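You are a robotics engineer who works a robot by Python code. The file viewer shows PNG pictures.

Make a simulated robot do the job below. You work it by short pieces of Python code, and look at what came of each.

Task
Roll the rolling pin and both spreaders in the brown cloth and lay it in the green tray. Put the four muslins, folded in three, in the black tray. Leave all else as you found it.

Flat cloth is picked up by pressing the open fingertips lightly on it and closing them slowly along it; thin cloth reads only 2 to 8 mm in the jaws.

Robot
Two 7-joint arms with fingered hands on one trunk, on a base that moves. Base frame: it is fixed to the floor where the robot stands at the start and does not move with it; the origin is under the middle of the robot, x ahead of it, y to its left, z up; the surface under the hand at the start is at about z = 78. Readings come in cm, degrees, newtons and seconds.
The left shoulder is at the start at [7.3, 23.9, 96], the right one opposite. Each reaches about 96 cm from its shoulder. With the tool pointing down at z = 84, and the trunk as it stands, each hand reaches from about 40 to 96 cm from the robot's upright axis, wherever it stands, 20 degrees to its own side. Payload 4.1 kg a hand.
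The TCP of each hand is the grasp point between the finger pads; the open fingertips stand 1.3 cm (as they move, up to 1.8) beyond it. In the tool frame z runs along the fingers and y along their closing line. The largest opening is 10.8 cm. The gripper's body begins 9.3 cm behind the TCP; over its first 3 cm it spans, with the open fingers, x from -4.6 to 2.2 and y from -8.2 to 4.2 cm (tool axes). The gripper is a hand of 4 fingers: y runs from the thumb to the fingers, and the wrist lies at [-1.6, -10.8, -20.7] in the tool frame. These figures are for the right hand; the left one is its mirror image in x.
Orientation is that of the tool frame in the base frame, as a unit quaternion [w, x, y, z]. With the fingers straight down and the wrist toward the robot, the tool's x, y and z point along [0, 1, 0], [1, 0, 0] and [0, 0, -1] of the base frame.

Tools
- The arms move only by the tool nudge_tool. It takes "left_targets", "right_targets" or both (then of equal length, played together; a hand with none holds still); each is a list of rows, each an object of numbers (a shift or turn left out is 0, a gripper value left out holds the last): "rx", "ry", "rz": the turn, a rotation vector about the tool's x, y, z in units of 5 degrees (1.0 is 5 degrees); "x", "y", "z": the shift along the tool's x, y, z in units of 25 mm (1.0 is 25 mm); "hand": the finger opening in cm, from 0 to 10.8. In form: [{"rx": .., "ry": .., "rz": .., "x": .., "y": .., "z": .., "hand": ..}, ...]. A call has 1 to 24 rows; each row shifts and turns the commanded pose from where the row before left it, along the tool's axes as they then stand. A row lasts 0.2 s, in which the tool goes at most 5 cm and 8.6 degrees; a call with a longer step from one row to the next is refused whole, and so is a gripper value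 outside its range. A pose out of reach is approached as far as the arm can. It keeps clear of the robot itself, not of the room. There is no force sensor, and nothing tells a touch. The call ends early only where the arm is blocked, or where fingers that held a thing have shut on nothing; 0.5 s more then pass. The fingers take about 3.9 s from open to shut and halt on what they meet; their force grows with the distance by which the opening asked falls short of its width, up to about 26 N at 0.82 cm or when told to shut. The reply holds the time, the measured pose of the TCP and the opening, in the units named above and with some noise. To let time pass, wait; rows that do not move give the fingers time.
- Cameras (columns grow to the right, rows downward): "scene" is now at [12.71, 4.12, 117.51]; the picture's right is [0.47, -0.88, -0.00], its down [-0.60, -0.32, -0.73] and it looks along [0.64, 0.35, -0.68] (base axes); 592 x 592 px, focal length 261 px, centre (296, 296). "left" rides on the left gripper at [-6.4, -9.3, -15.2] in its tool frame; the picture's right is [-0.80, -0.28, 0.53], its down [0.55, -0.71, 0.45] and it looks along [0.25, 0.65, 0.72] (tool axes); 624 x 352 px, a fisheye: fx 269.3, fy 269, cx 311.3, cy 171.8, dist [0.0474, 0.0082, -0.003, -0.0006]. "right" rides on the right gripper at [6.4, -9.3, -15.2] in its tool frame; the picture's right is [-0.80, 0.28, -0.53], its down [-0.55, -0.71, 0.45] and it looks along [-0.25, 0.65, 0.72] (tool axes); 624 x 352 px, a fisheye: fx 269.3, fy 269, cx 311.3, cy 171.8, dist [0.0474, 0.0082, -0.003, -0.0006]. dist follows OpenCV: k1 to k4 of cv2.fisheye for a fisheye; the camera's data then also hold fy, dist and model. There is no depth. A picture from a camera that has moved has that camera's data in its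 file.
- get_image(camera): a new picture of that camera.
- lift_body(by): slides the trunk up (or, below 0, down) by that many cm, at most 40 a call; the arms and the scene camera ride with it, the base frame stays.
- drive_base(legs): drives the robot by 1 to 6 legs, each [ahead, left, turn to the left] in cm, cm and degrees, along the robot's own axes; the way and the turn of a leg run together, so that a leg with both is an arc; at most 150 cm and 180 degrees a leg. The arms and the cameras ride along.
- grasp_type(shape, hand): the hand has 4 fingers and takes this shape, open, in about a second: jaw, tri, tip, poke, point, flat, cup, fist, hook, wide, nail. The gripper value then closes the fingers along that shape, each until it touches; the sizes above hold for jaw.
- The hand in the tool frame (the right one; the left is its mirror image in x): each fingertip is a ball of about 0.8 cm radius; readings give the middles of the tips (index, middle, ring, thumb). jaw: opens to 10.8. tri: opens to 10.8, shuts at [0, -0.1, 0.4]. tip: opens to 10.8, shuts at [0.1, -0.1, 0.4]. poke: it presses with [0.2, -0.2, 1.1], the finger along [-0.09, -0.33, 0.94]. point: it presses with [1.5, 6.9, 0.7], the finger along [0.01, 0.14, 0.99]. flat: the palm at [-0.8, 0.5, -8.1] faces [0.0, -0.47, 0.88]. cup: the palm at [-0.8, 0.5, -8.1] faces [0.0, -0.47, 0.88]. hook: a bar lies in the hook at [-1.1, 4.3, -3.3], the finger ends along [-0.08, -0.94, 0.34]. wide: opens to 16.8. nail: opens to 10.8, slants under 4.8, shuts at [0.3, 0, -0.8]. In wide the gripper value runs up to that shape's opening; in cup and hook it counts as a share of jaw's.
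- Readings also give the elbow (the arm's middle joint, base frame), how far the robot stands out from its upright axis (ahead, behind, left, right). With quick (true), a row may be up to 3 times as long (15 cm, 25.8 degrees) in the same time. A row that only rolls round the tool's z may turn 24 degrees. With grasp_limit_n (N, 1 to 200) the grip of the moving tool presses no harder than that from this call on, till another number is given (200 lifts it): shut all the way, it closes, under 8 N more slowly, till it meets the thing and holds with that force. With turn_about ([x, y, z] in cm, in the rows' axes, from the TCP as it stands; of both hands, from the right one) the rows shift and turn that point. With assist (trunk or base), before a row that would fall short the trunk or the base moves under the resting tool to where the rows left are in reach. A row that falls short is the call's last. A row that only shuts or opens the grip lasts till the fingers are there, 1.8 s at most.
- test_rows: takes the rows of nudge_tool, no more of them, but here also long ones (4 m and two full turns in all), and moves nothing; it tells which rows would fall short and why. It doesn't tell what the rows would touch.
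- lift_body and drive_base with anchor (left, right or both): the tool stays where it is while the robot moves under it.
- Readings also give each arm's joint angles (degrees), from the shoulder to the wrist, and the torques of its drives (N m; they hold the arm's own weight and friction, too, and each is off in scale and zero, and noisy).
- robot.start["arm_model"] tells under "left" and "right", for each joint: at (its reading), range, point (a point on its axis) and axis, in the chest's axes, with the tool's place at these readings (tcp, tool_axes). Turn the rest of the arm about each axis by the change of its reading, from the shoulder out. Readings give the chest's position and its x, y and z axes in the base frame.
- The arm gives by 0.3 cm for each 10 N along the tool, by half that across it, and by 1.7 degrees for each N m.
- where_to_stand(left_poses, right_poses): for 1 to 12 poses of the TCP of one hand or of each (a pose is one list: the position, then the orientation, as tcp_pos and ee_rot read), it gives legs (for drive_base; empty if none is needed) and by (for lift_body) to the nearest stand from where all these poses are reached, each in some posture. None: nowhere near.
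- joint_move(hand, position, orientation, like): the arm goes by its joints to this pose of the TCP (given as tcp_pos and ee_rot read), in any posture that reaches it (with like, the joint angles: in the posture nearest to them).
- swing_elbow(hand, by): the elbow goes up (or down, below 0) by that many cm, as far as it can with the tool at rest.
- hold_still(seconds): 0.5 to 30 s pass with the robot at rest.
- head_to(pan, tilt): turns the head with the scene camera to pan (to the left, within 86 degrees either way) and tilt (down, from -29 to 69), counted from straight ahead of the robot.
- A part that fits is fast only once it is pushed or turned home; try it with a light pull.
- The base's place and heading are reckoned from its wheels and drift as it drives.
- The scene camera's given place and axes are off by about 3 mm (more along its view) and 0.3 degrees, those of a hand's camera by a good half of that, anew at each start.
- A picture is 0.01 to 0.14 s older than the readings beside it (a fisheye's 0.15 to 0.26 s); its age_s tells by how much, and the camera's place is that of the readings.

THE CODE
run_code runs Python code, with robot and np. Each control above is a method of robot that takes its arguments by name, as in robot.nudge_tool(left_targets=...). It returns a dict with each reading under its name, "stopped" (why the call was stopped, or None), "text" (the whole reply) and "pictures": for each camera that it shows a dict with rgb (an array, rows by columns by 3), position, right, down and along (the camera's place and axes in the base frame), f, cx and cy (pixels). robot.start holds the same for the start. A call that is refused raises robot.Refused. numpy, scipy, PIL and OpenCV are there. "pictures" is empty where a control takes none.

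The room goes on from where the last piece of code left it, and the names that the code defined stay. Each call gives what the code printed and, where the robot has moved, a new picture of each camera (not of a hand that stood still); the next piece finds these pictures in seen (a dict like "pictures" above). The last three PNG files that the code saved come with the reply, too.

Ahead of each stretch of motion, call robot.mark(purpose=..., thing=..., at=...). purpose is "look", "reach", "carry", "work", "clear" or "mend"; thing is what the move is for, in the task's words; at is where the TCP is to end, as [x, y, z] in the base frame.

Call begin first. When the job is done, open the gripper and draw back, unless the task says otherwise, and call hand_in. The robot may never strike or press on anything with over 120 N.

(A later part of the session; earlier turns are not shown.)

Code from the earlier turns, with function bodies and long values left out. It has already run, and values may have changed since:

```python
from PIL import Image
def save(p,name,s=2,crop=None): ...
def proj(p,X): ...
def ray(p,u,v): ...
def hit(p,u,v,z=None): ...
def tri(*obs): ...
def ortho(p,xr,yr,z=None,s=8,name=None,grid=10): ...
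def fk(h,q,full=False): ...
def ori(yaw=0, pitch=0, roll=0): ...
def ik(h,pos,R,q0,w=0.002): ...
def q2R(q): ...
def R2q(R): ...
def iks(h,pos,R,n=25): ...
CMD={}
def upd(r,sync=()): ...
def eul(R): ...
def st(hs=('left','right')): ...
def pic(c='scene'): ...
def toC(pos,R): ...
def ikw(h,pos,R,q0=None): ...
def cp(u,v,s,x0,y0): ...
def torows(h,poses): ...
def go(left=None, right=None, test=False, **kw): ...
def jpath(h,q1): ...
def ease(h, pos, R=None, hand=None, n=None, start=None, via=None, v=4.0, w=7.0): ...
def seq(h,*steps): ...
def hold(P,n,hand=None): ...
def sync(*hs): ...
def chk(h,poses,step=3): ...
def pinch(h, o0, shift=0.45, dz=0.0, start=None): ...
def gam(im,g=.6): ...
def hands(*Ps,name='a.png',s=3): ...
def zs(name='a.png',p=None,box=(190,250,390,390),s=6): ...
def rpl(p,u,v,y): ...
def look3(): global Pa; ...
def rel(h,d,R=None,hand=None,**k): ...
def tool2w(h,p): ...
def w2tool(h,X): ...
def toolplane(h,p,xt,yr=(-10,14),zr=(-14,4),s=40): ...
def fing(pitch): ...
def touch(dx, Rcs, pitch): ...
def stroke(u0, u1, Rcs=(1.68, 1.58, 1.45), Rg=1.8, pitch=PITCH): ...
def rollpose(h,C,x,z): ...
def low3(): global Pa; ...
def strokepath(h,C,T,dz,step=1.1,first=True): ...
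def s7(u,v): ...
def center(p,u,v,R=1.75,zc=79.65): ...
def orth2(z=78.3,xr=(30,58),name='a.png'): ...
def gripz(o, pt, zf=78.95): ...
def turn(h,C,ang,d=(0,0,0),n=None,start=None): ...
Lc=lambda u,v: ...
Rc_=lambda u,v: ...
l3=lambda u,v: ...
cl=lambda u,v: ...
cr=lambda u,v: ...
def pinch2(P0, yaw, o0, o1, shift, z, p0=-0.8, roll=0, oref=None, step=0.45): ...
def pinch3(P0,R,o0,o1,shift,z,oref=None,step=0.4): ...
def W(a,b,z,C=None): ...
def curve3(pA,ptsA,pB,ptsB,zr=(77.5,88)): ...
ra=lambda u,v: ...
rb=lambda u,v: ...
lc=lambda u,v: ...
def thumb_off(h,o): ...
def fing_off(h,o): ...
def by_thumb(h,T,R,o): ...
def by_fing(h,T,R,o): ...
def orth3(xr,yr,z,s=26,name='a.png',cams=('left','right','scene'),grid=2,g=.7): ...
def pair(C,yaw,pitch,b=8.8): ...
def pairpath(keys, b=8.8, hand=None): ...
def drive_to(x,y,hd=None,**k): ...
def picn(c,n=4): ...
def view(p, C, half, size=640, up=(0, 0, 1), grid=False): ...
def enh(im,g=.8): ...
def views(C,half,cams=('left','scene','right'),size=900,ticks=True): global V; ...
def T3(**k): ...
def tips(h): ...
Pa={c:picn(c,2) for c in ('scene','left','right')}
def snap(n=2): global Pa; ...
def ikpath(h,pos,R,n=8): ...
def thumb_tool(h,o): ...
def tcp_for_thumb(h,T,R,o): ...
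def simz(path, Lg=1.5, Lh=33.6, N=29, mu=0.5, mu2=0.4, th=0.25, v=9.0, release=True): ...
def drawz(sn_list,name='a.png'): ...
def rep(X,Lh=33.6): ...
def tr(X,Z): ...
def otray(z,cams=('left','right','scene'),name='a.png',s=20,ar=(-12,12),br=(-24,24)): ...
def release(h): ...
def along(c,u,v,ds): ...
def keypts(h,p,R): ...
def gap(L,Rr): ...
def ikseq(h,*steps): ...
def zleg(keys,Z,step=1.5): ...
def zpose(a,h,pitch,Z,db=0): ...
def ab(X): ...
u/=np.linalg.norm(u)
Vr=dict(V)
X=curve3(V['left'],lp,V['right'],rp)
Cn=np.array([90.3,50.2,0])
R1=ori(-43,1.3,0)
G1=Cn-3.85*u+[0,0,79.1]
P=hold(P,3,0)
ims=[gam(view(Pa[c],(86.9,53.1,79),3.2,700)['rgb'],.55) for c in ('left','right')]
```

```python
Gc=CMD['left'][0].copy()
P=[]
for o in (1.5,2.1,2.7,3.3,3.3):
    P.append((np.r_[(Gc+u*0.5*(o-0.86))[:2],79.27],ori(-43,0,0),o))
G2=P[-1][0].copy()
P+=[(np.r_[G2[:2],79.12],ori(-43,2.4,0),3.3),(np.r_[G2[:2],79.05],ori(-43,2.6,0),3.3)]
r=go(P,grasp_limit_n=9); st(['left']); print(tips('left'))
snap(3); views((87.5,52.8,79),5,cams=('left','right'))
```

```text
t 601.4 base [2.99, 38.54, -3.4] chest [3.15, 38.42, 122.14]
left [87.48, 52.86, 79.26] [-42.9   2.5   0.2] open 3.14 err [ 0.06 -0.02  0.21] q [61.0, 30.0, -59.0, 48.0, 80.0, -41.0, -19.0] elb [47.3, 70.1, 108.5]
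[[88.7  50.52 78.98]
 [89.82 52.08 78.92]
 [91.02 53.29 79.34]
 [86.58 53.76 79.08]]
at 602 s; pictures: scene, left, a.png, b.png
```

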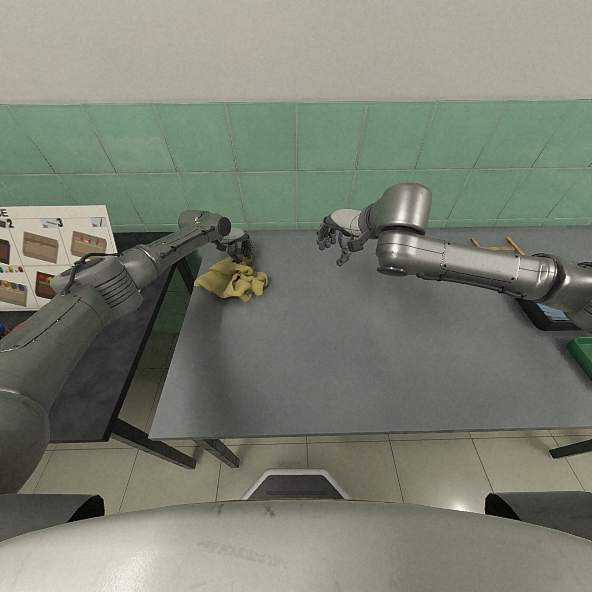

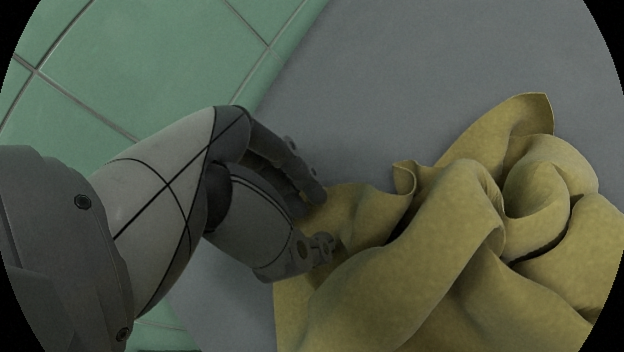

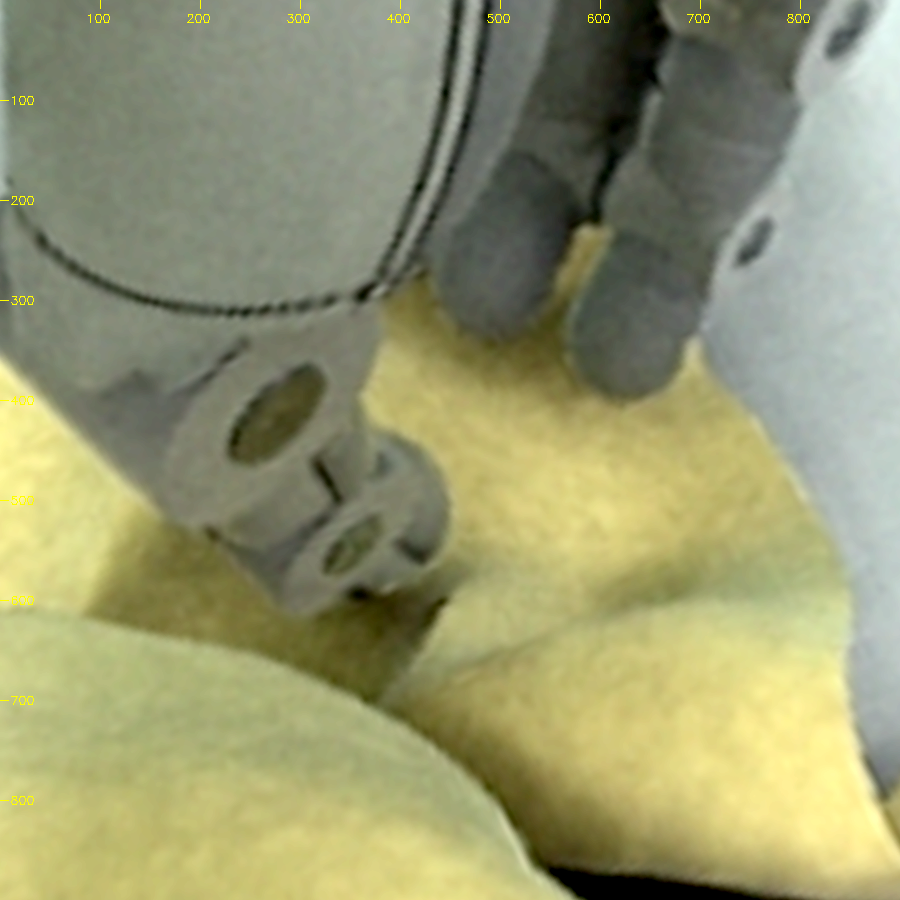

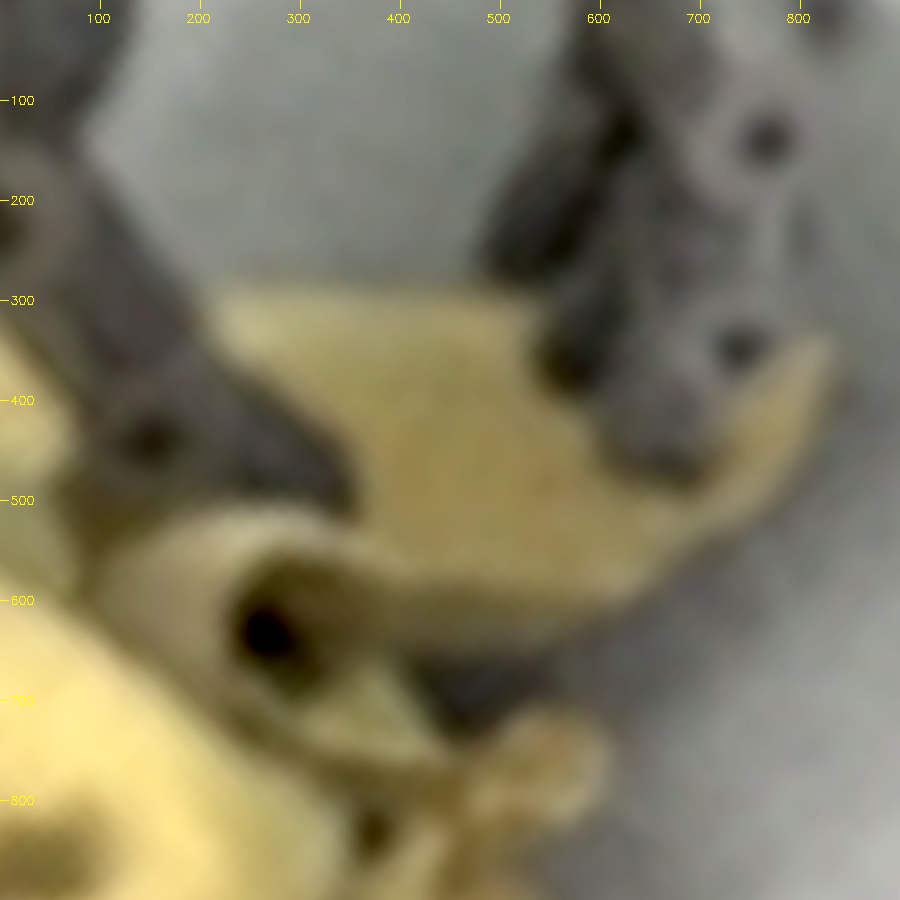

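```python
G2=np.r_[(CMD['left'][0]+u*0.25)[:2],0]
P=[(G2+[0,0,79.75],ori(-43,0,0),3.3)]*2+[(G2+[0,0,79.75],ori(-43,1.5,0),3.4)]*2+[(G2+[0,0,79.35],ori(-43,2.4,0),3.4),(G2+[0,0,79.08],ori(-43,2.6,0),3.4)]
r=go(P,grasp_limit_n=9); st(['left']); T0=tips('left'); print(T0)
if np.linalg.norm(T0[3,:2]-G2[:2])>2.1:
    P=[(G2+[0,0,79.03]-u*0.4*(3.4-o),ori(-43,p,0),o) for o,p in ((3.05,3.0),(2.7,3.5),(2.35,4.0),(2.0,4.6),(1.65,5.2))]
    r=go(P); st(['left']); print(tips('left'))
snap(3); views((87.3,53,79),5,cams=('left','right'))
```

```text
t 603.3 base [2.99, 38.54, -3.4] chest [3.11, 38.38, 122.16]
left [87.64, 52.66, 79.44] [-43.    2.2   0.3] open 3.57 err [ 0.03 -0.05  0.36] q [61.0, 29.0, -59.0, 47.0, 80.0, -41.0, -20.0] elb [47.4, 69.6, 108.6]
[[88.91 50.22 79.17]
 [90.15 51.64 79.18]
 [91.36 52.96 79.57]
 [86.03 54.48 79.07]]
t 604.8 base [3.0, 38.53, -3.4] chest [3.2, 38.44, 122.14]
left [87.1, 53.17, 79.15] [-43.    5.    0.1] open 1.99 err [ 0.   -0.02  0.12] q [58.0, 32.0, -58.0, 53.0, 79.0, -38.0, -18.0] elb [46.4, 71.9, 107.7]
[[87.52 51.72 78.94]
 [88.88 52.87 79.01]
 [90.   54.15 79.29]
 [86.44 53.5  79.15]]
at 605 s; pictures: scene, left, a.png, b.png
```

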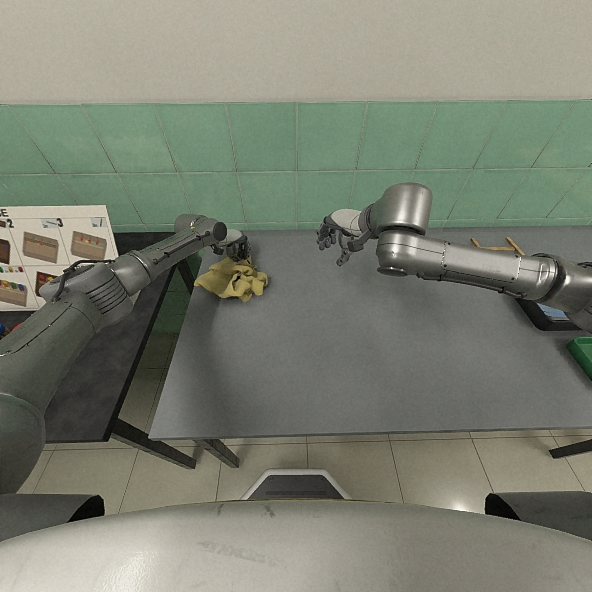

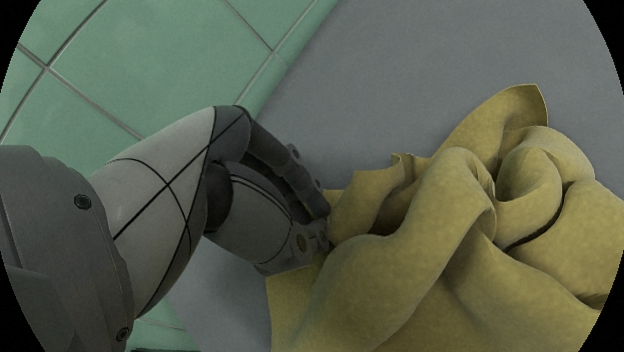

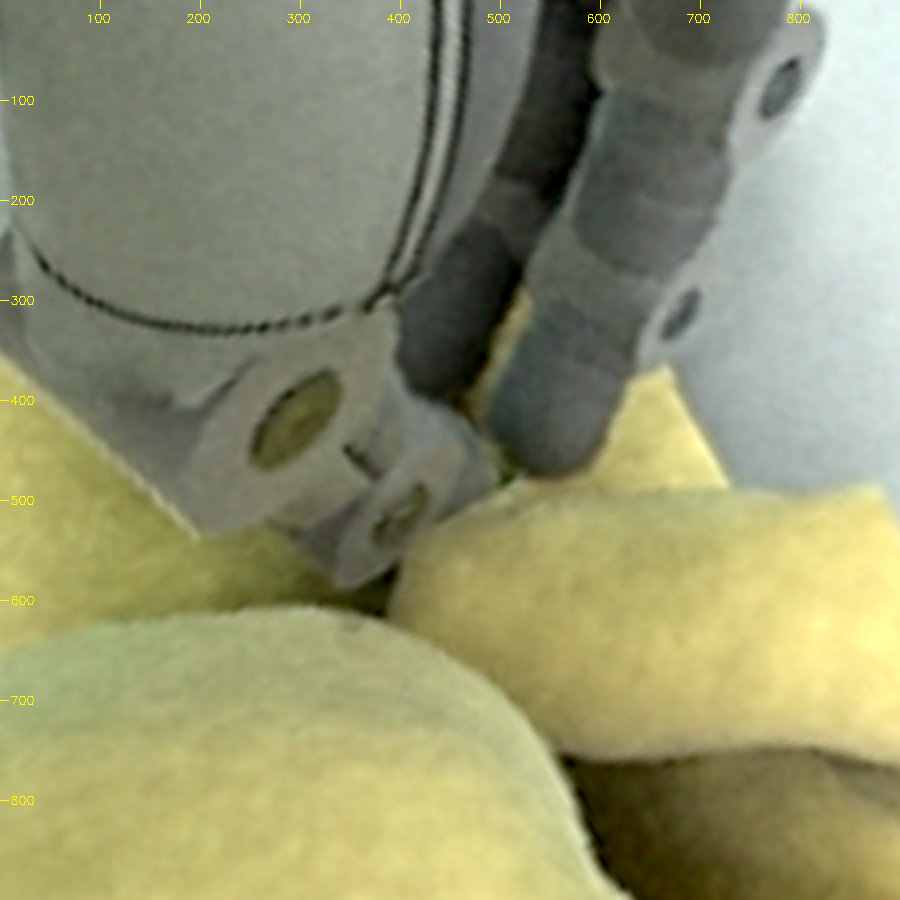

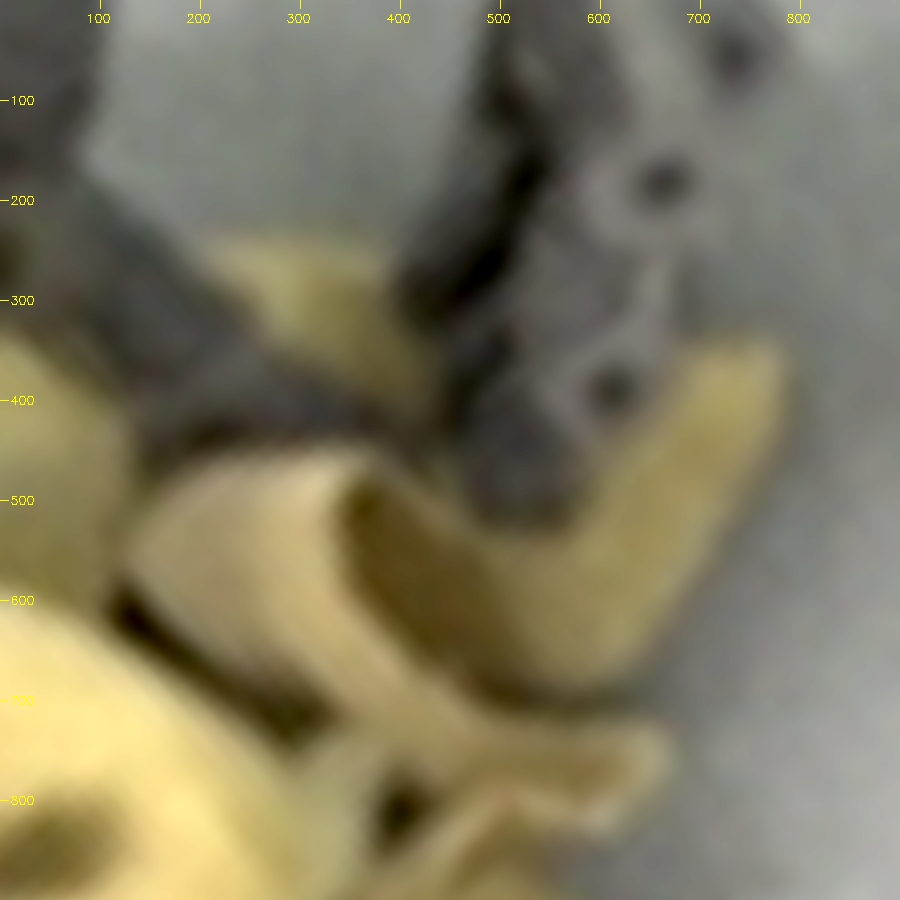

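```python
Gc=CMD['left'][0].copy(); R1=ori(-18,0,0)
robot.mark(purpose='mend',thing='yellow muslin',at=[85.3,50.5,80])
P=seq('left',dict(pos=np.array([85.6,50.8,85.2]),R=R1,hand=None,via=[Gc+[0.2,-0.2,5.5]],n=7))
P=[(p,R,None if i<2 else 3.6) for i,(p,R,_) in enumerate(P)]
r=go(P); st(['left']); print(tips('left'))
snap(4); views((86,51,80),6)
```

```text
t 607.9 base [2.99, 38.53, -3.4] chest [3.24, 38.43, 122.22]
left [85.6, 50.72, 85.18] [-18.1   0.   -0.2] open 3.67 err [ 0.   -0.08 -0.02] q [59.0, 35.0, -61.0, 71.0, 47.0, -52.0, 37.0] elb [46.2, 73.6, 108.6]
[[87.8  49.1  84.8 ]
 [88.37 50.81 84.76]
 [88.87 52.56 85.17]
 [83.12 51.78 84.83]]
at 608 s; pictures: scene, left, a.png, b.png, c.png
```

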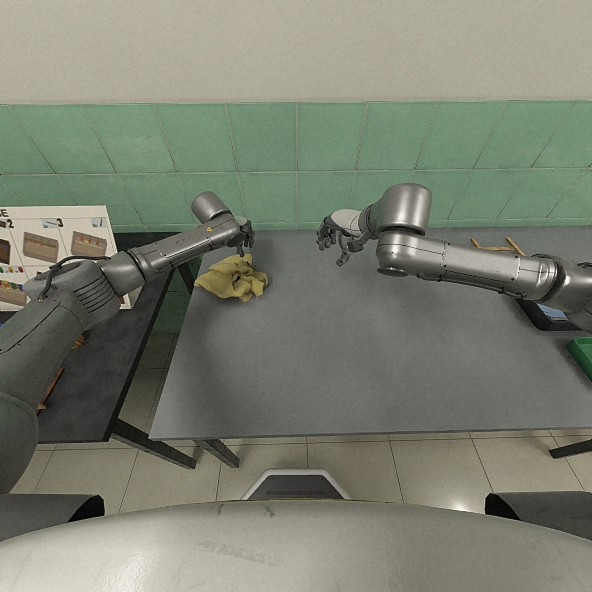

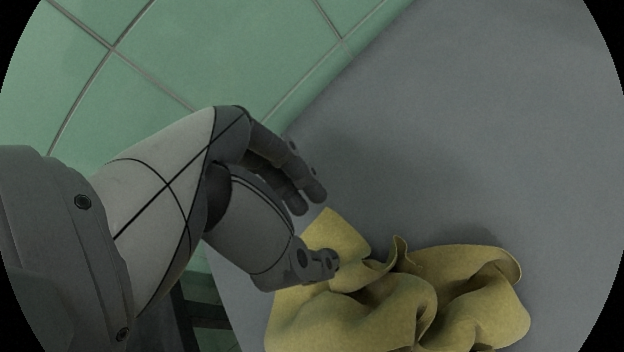

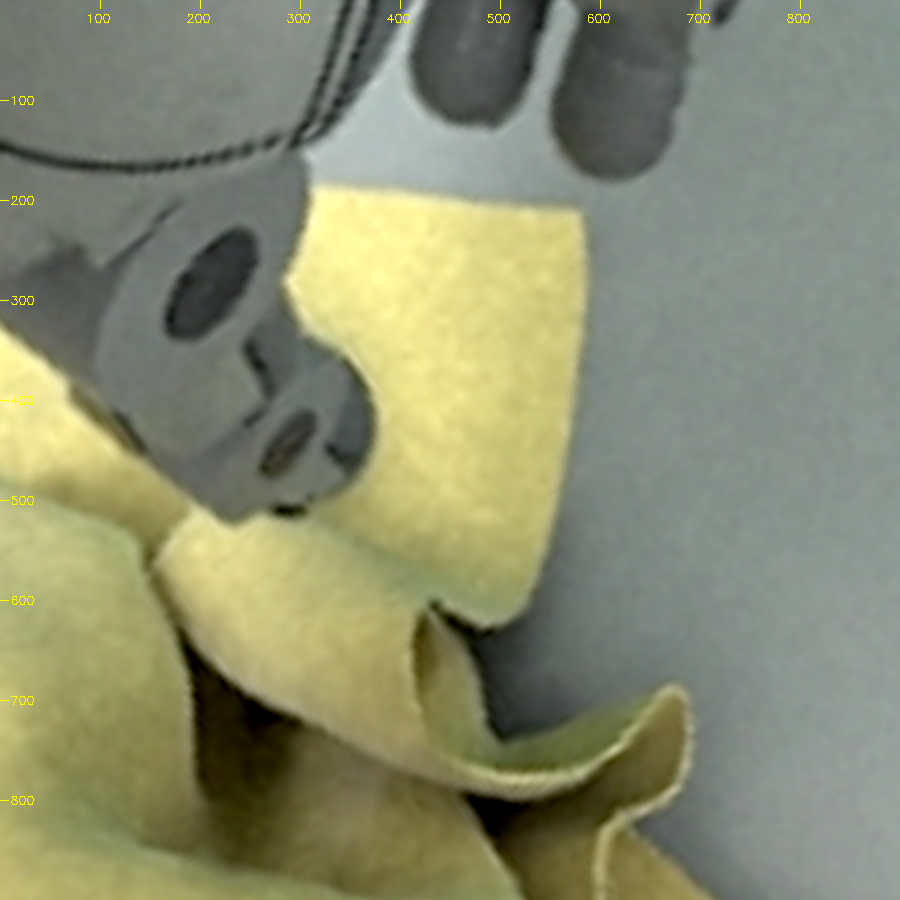

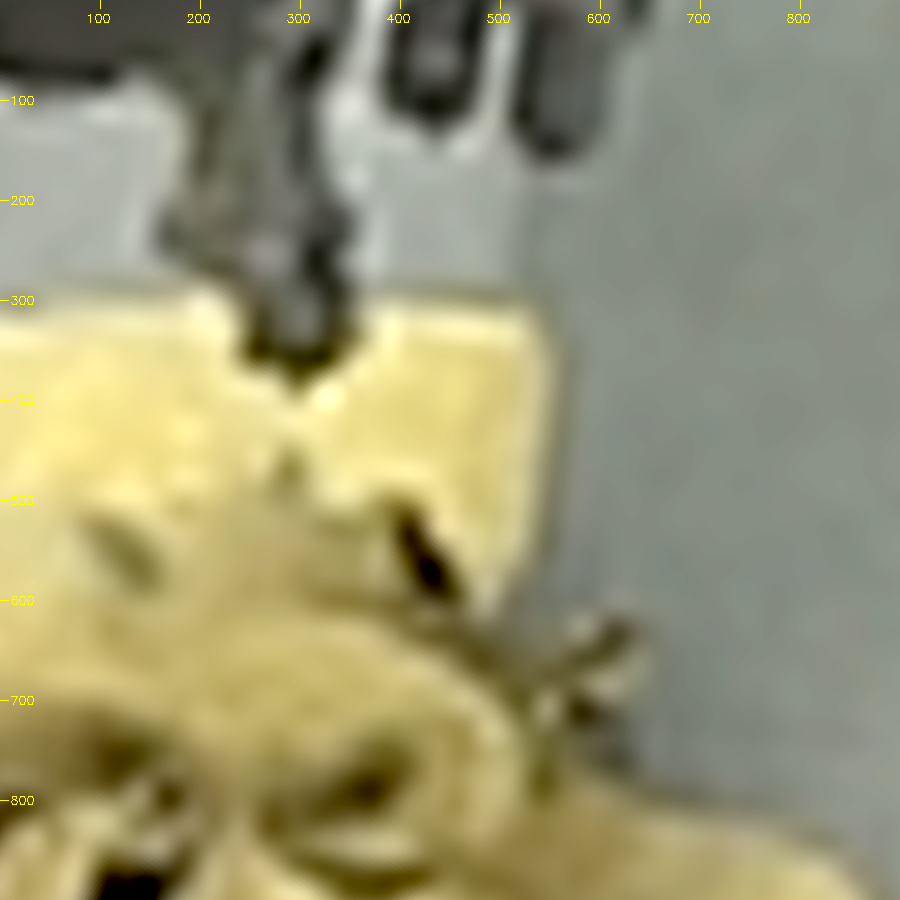

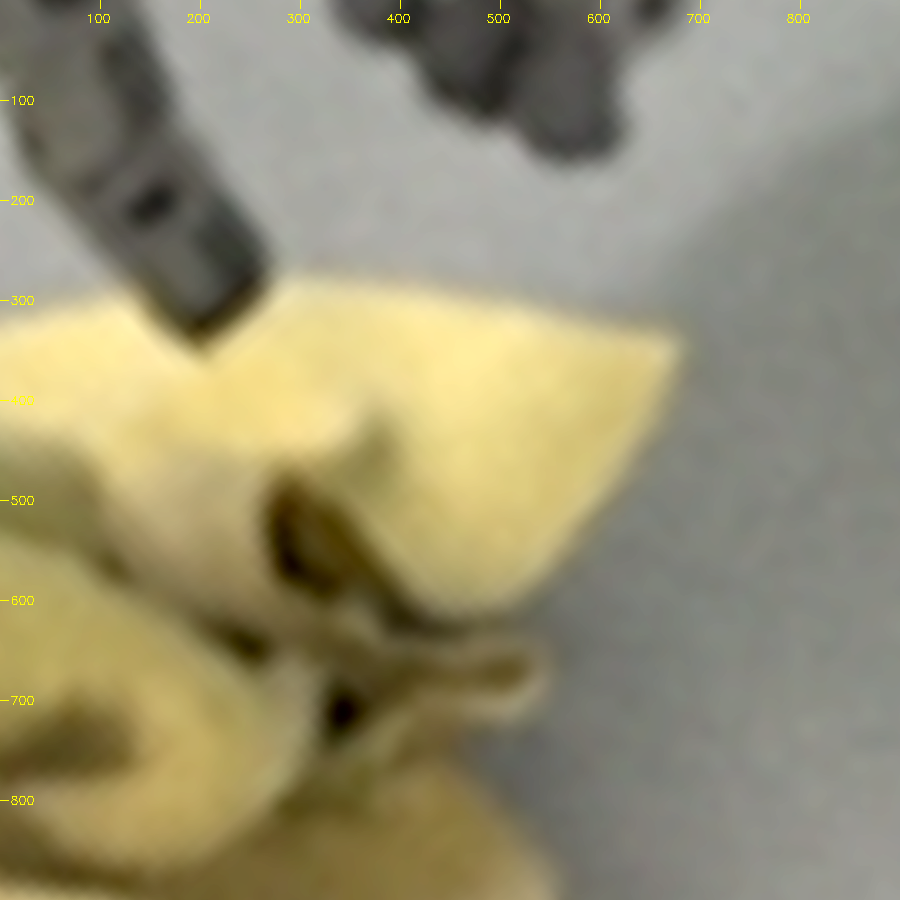

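```python
print('crest',T3(l=(430,602),r=(295,468)),T3(l=(430,602),r=(295,468),s=(400,500)))
print('corner',T3(l=(585,210),r=(683,340)))
print('edge',curve3(V['left'],[(570,430),(550,540),(525,610),(490,628),(460,618),(430,602),(412,660),(425,730),(470,770),(540,780),(620,745),(672,688)],V['right'],[(683,340),(630,460),(560,545),(500,612),(450,622),(390,580),(340,505),(295,468),(265,510),(268,580),(310,630),(400,660),(480,650),(540,650)]))
print('roll',T3(l=(195,700),r=(250,660)), T3(l=(155,565),r=(105,490)))
```

```text
crest (array([82.4 , 50.51, 82.73]), [0.21, 0.21]) (array([82.62, 50.8 , 82.29]), [0.37, 0.14, 0.26])
corner (array([91.1 , 50.09, 78.52]), [0.2, 0.2])
edge [[87.39 49.6  78.55  0.29]
 [85.53 49.58 78.7   1.08]
 [84.88 49.83 77.7   0.72]
 [84.04 50.13 78.85  0.68]
 [83.96 50.51 79.2   0.78]
 [84.12 50.94 79.2   0.68]
 [83.59 51.14 78.4   0.18]
 [80.88 50.05 83.35  0.42]
 [80.27 49.43 84.15  0.37]
 [80.17 48.72 84.5   0.38]
 [81.8  48.12 81.35  0.34]
 [82.5  47.64 81.55  0.65]]
roll (array([83.23, 53.68, 77.56]), [0.61, 0.61]) (array([83.26, 54.39, 80.62]), [0.22, 0.22])
at 608 s; pictures: none, as the robot has not moved
```

```python
Vold=dict(Vr); views((77.5,45.5,81),6)
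print(T3(l=(0,0),r=(0,0)) if 0 else '')
for c in V: print(c,proj(V[c],X[:,:3]).round().astype(int).tolist())
```

```text
left [[278, 261], [319, 279], [366, 303], [418, 339], [463, 376], [483, 424], [575, 470], [620, 515], [641, 547], [662, 585], [707, 643], [686, 675], [641, 701], [597, 707]]
scene [[368, 388], [398, 381], [428, 373], [458, 374], [480, 378], [463, 344], [544, 432], [568, 462], [579, 492], [591, 534], [634, 639], [613, 690], [569, 731], [528, 756]]
right [[504, 376], [508, 374], [508, 372], [504, 378], [495, 385], [441, 347], [499, 451], [499, 487], [496, 520], [493, 566], [515, 681], [490, 727], [449, 757], [420, 771]]
at 608 s; pictures: a.png, b.png, c.png
```

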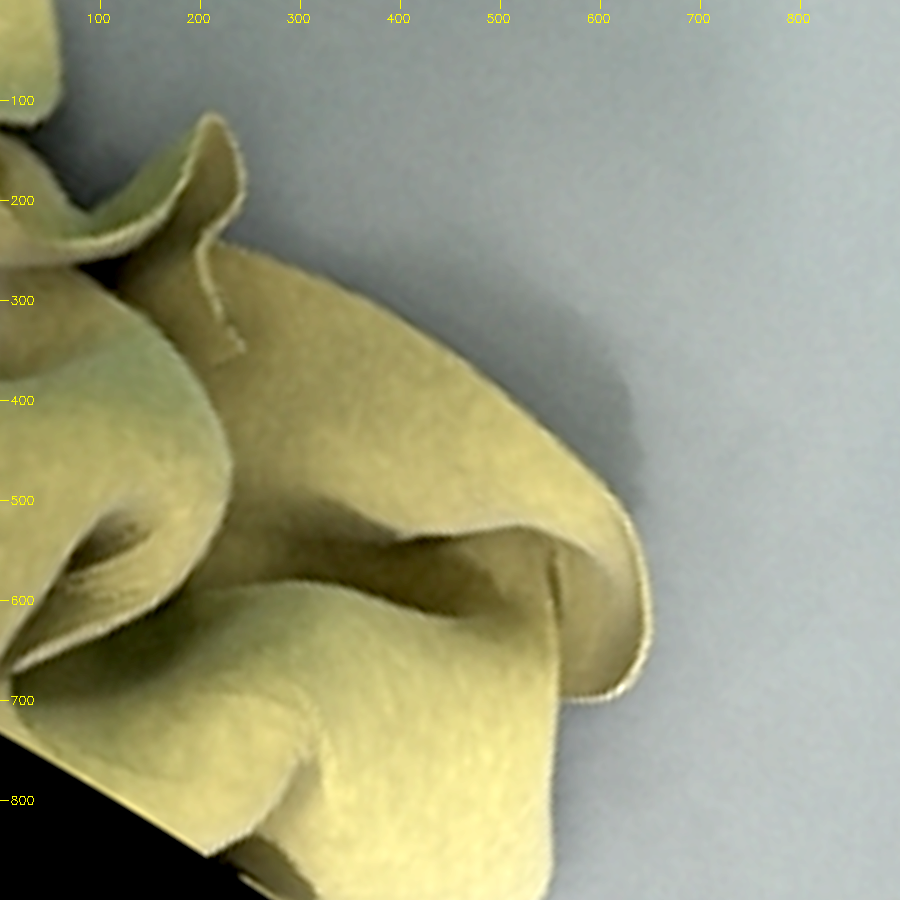

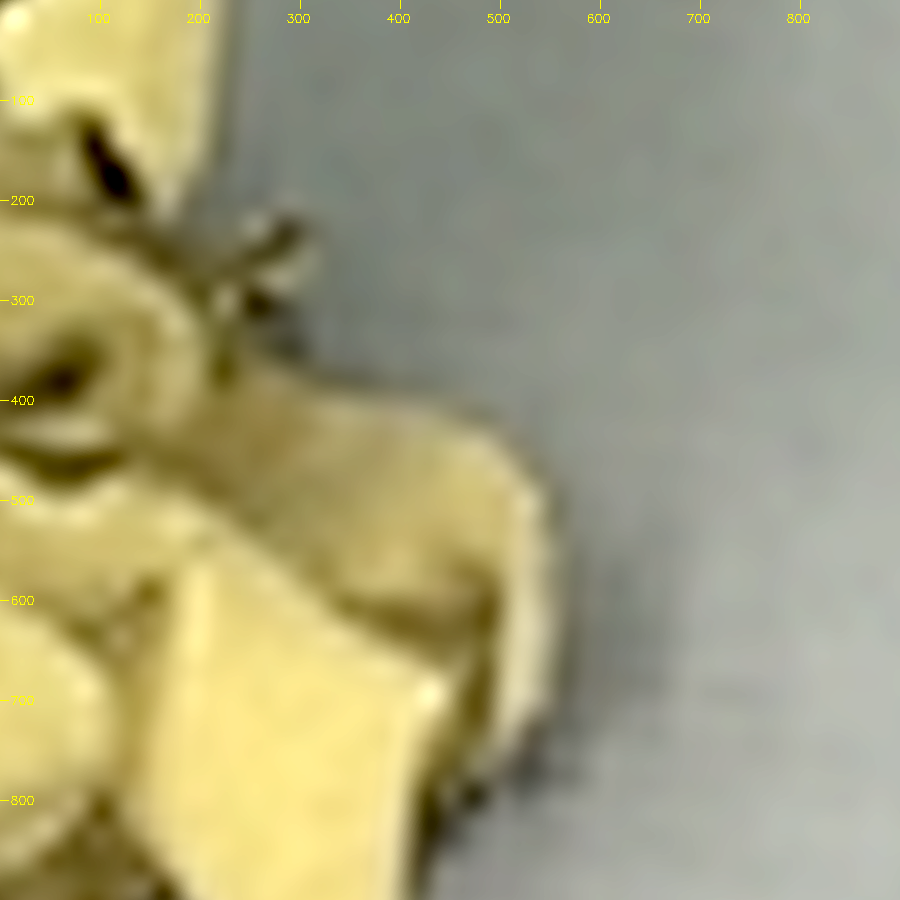

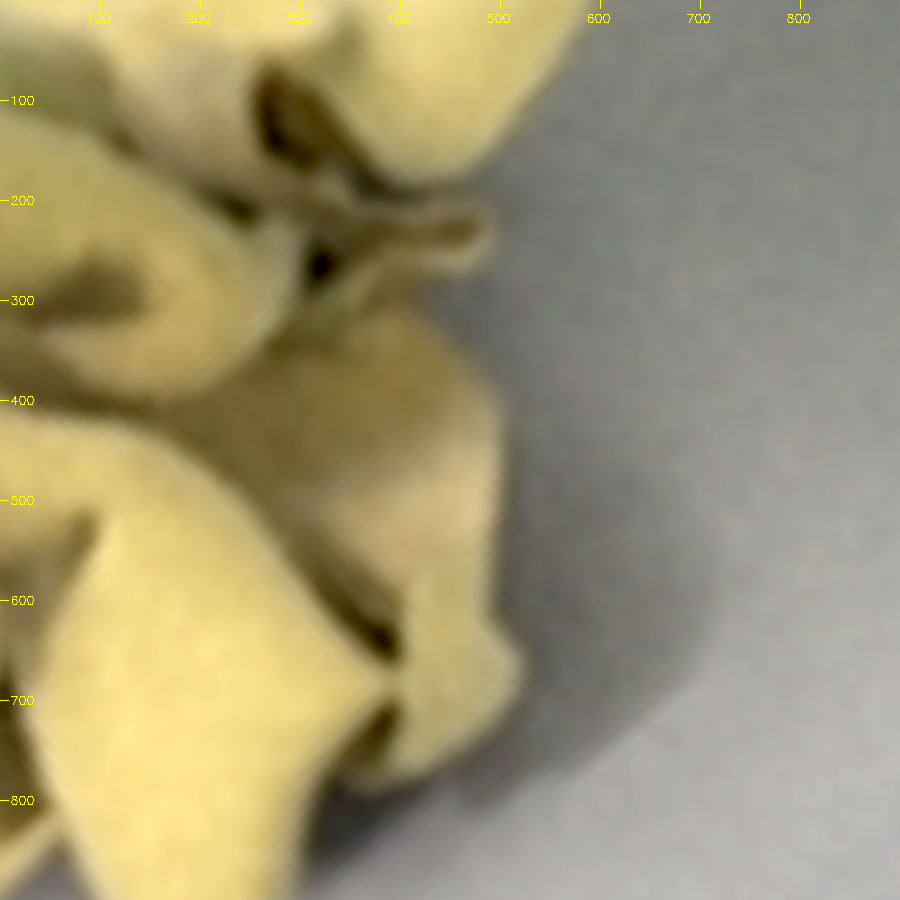

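```python
lp2=[(240,245),(300,267),(380,308),(460,358),(540,425),(610,495),(640,550),(652,620),(640,670),(615,695),(565,700)]
rp2=[(400,295),(450,345),(500,400),(500,480),(492,560),(490,620),(525,670),(500,715),(450,755),(400,785),(350,780)]
sp2=[(250,365),(320,390),(420,405),(490,430),(535,485),(552,560),(552,650),(540,720),(500,770),(440,800)]
print(curve3(V['left'],lp2,V['right'],rp2)); print(curve3(V['left'],lp2,V['scene'],sp2))
print(tri((V['right'],525,670),(Vr['left'],762,488),(V['left'],652,620)))
print('inner fold',T3(l=(398,540),r=(300,512)), T3(l=(550,590),r=(398,688),s=(435,690)))
```

```text
[[81.94 47.61 77.5  14.65]
 [81.17 46.78 78.25 20.58]
 [79.89 45.86 79.8  22.85]
 [78.65 45.09 81.15 17.15]
 [77.32 44.51 82.6   0.34]
 [76.09 44.37 84.95  0.44]
 [75.56 43.59 82.15  0.41]
 [74.67 43.22 80.05  0.99]
 [74.04 43.5  79.75  0.88]
 [73.77 43.88 79.45  1.1 ]
 [73.84 44.48 78.7   0.75]]
[[81.91 47.61 77.6   0.93]
 [81.17 46.78 78.25  0.97]
 [80.06 45.8  79.1   0.92]
 [78.98 44.87 79.5   0.53]
 [77.64 44.13 80.4  19.4 ]
 [76.35 43.72 81.85 41.04]
 [75.54 43.7  82.65 36.78]
 [74.69 43.92 83.35 11.72]
 [74.21 44.43 84.45  0.35]
 [74.04 44.86 85.    0.32]
 [74.12 45.4  85.15  0.09]]
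(array([74.47, 43.01, 80.93]), [0.22, 0.35, 0.44])
inner fold (array([76.21, 46.71, 80.82]), [0.39, 0.39]) (array([75.1 , 45.03, 79.1 ]), [0.74, 0.25, 0.51])
at 608 s; pictures: none, as the robot has not moved
```

```python
R1=ori(-54,0,0); G1=np.array([77.2,44.75,80.8])
robot.mark(purpose='reach',thing='yellow muslin',at=G1.tolist())
P=ikseq('left',dict(pos=G1,R=R1,hand=3.6,via=[(80,46,89),(77.2,44.75,88)],n=11))
print(gap(P,[(*CMD['right'],None)]))
r=go(P,grasp_limit_n=15); st(['left']); print(tips('left'))
snap(2); views((77,45,81),5)
```

```text
left [80. 47. 87.] [59.0, 39.0, -62.0, 83.0, 54.0, -52.0, 27.0] 0.0 [ 46.  76. 110.]
left [77. 45. 82.] [57.0, 37.0, -65.0, 81.0, 66.0, -45.0, 4.0] 0.0 [ 45.  75. 108.]
left [77. 45. 81.] [57.0, 37.0, -65.0, 79.0, 68.0, -44.0, -0.0] 0.0 [ 45.  75. 108.]
[22. 21. 21. 20. 20. 20. 20. 20. 21. 22. 23.]
t 610.5 base [2.99, 38.53, -3.4] chest [3.22, 38.44, 122.05]
left [77.25, 44.63, 80.77] [-54.1  -0.   -0.1] open 3.67 err [ 0.05 -0.12 -0.03] q [57.0, 37.0, -66.0, 80.0, 68.0, -44.0, 1.0] elb [45.3, 75.4, 108.1]
[[78.08 42.03 80.39]
 [79.54 43.08 80.35]
 [80.98 44.2  80.76]
 [75.87 46.95 80.42]]
at 610 s; pictures: scene, left, a.png, b.png, c.png
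```

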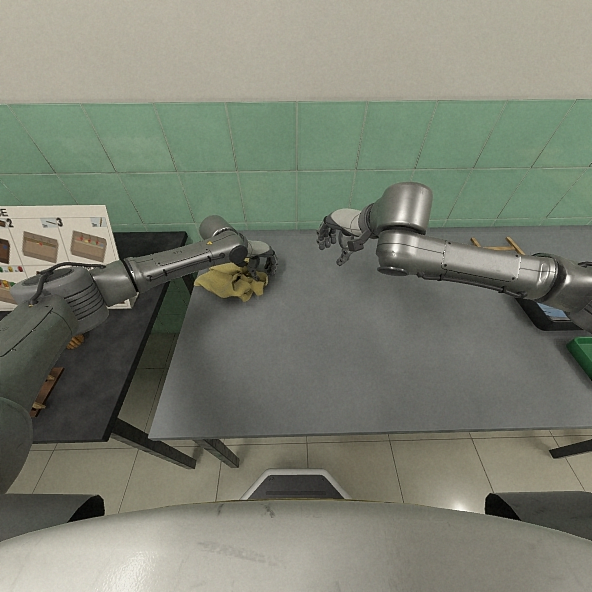

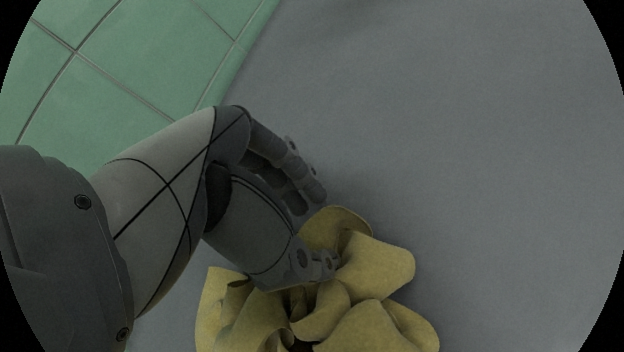

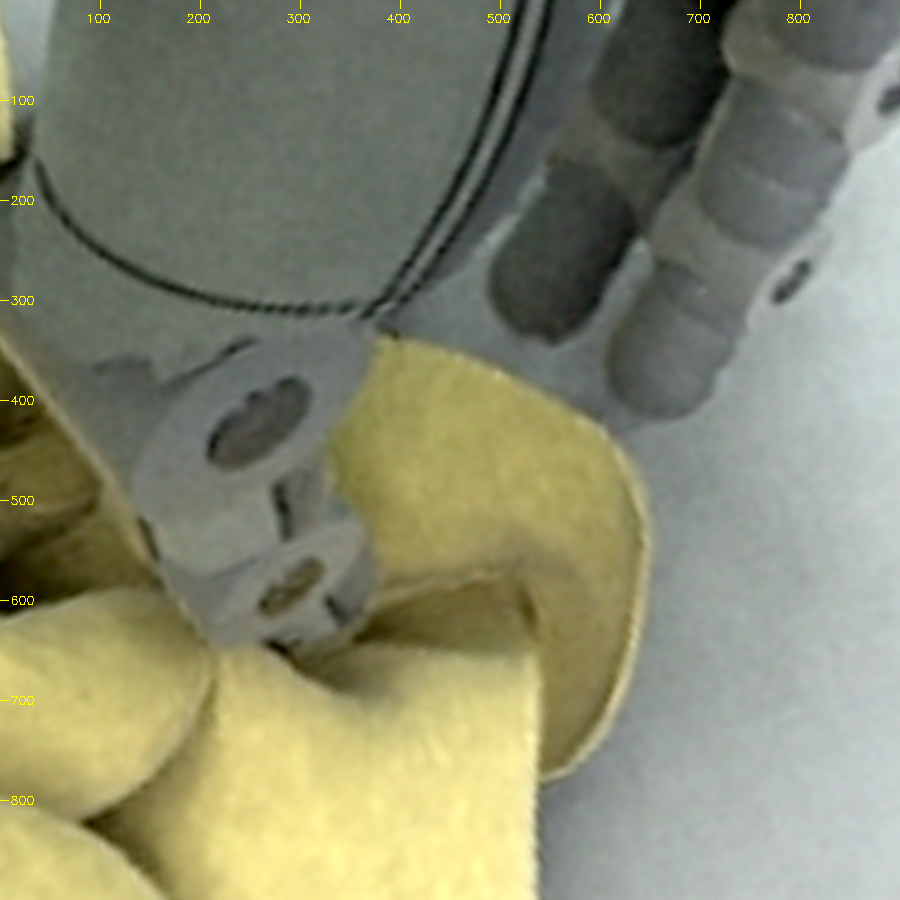

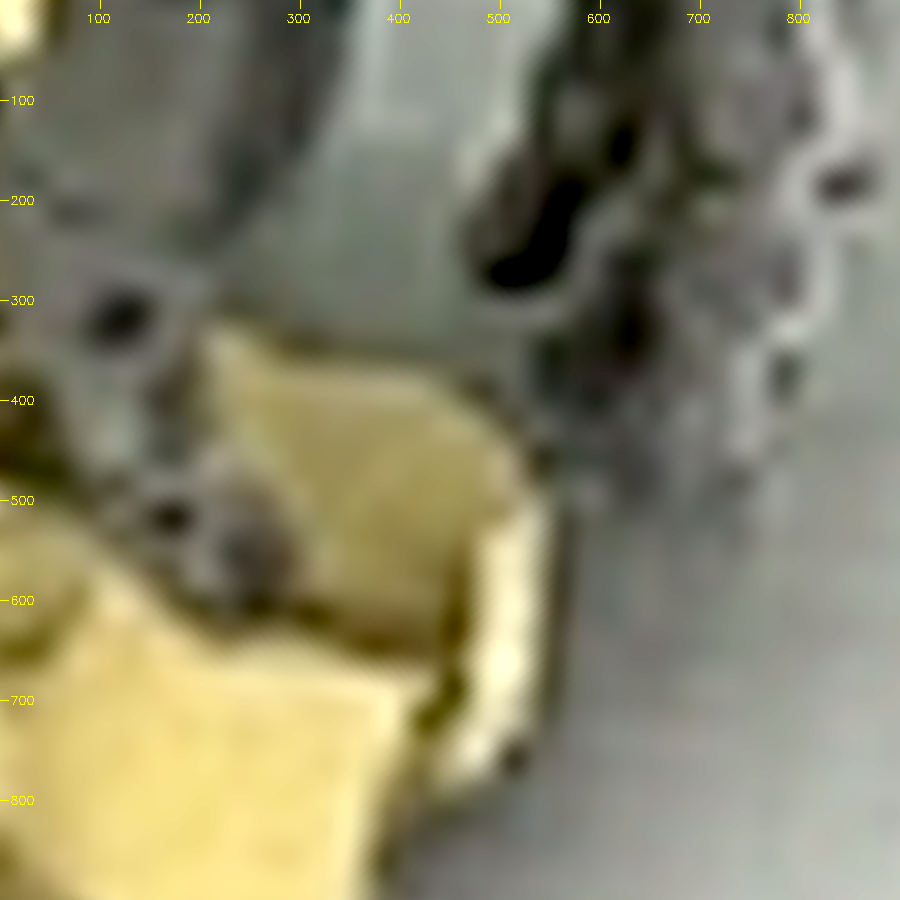

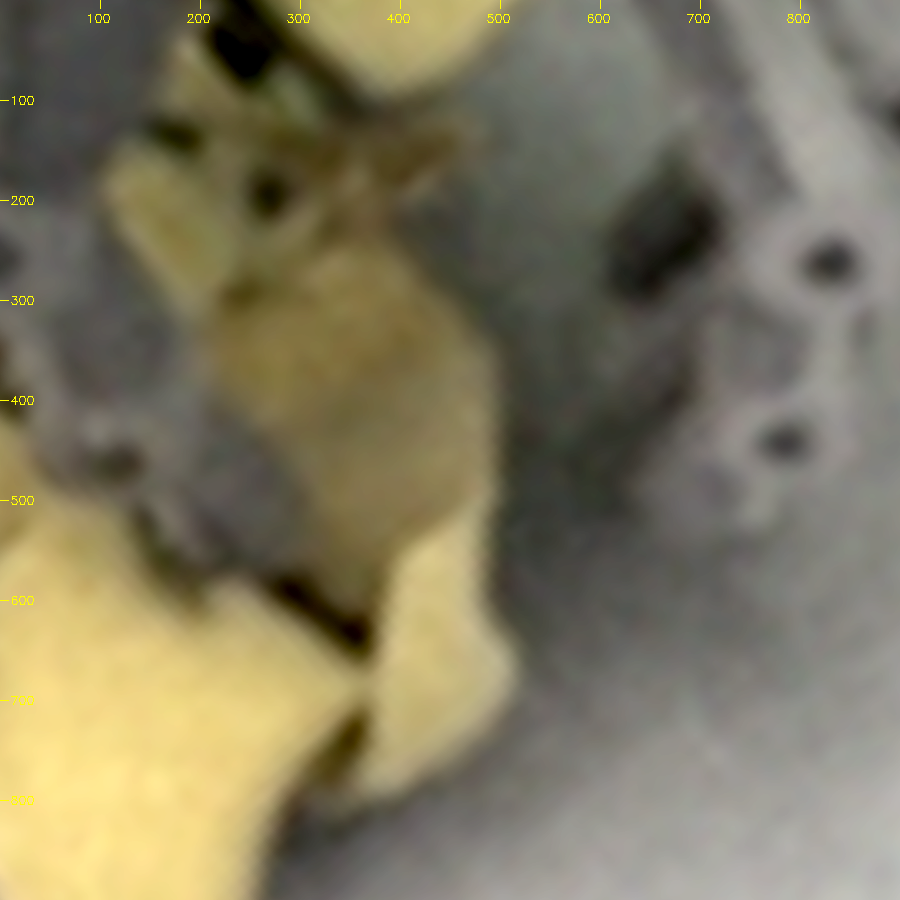

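```python
Gd=G1+[0,0,-0.55]
P=[(G1+[0,0,-0.3],R1,3.3)]+[(Gd,R1,o) for o in (2.7,2.0,1.4,0,0,0,0)]
r=go(P,grasp_limit_n=15); st(['left'])
robot.mark(purpose='work',thing='yellow muslin',at=[68,26,128])
r=go(seq('left',dict(pos=G1+[-0.3,-0.5,5.5],n=4))); st(['left'])
snap(2); views((77,45,83),8)
```

```text
t 615.0 base [2.99, 38.53, -3.4] chest [3.22, 38.42, 122.05]
left [77.19, 44.71, 80.18] [-54.1  -0.1   0. ] open 0.0 err [-0.01 -0.04 -0.07] q [57.0, 37.0, -66.0, 80.0, 68.0, -43.0, 1.0] elb [45.2, 75.4, 107.8]
t 616.3 base [2.99, 38.53, -3.4] chest [3.21, 38.42, 122.13]
left [76.86, 44.16, 86.32] [-54.1  -0.1   0. ] open 0.0 err [-0.04 -0.09  0.02] q [60.0, 41.0, -65.0, 86.0, 68.0, -48.0, 5.0] elb [45.9, 76.7, 110.9]
at 616 s; pictures: scene, left, a.png, b.png, c.png
```

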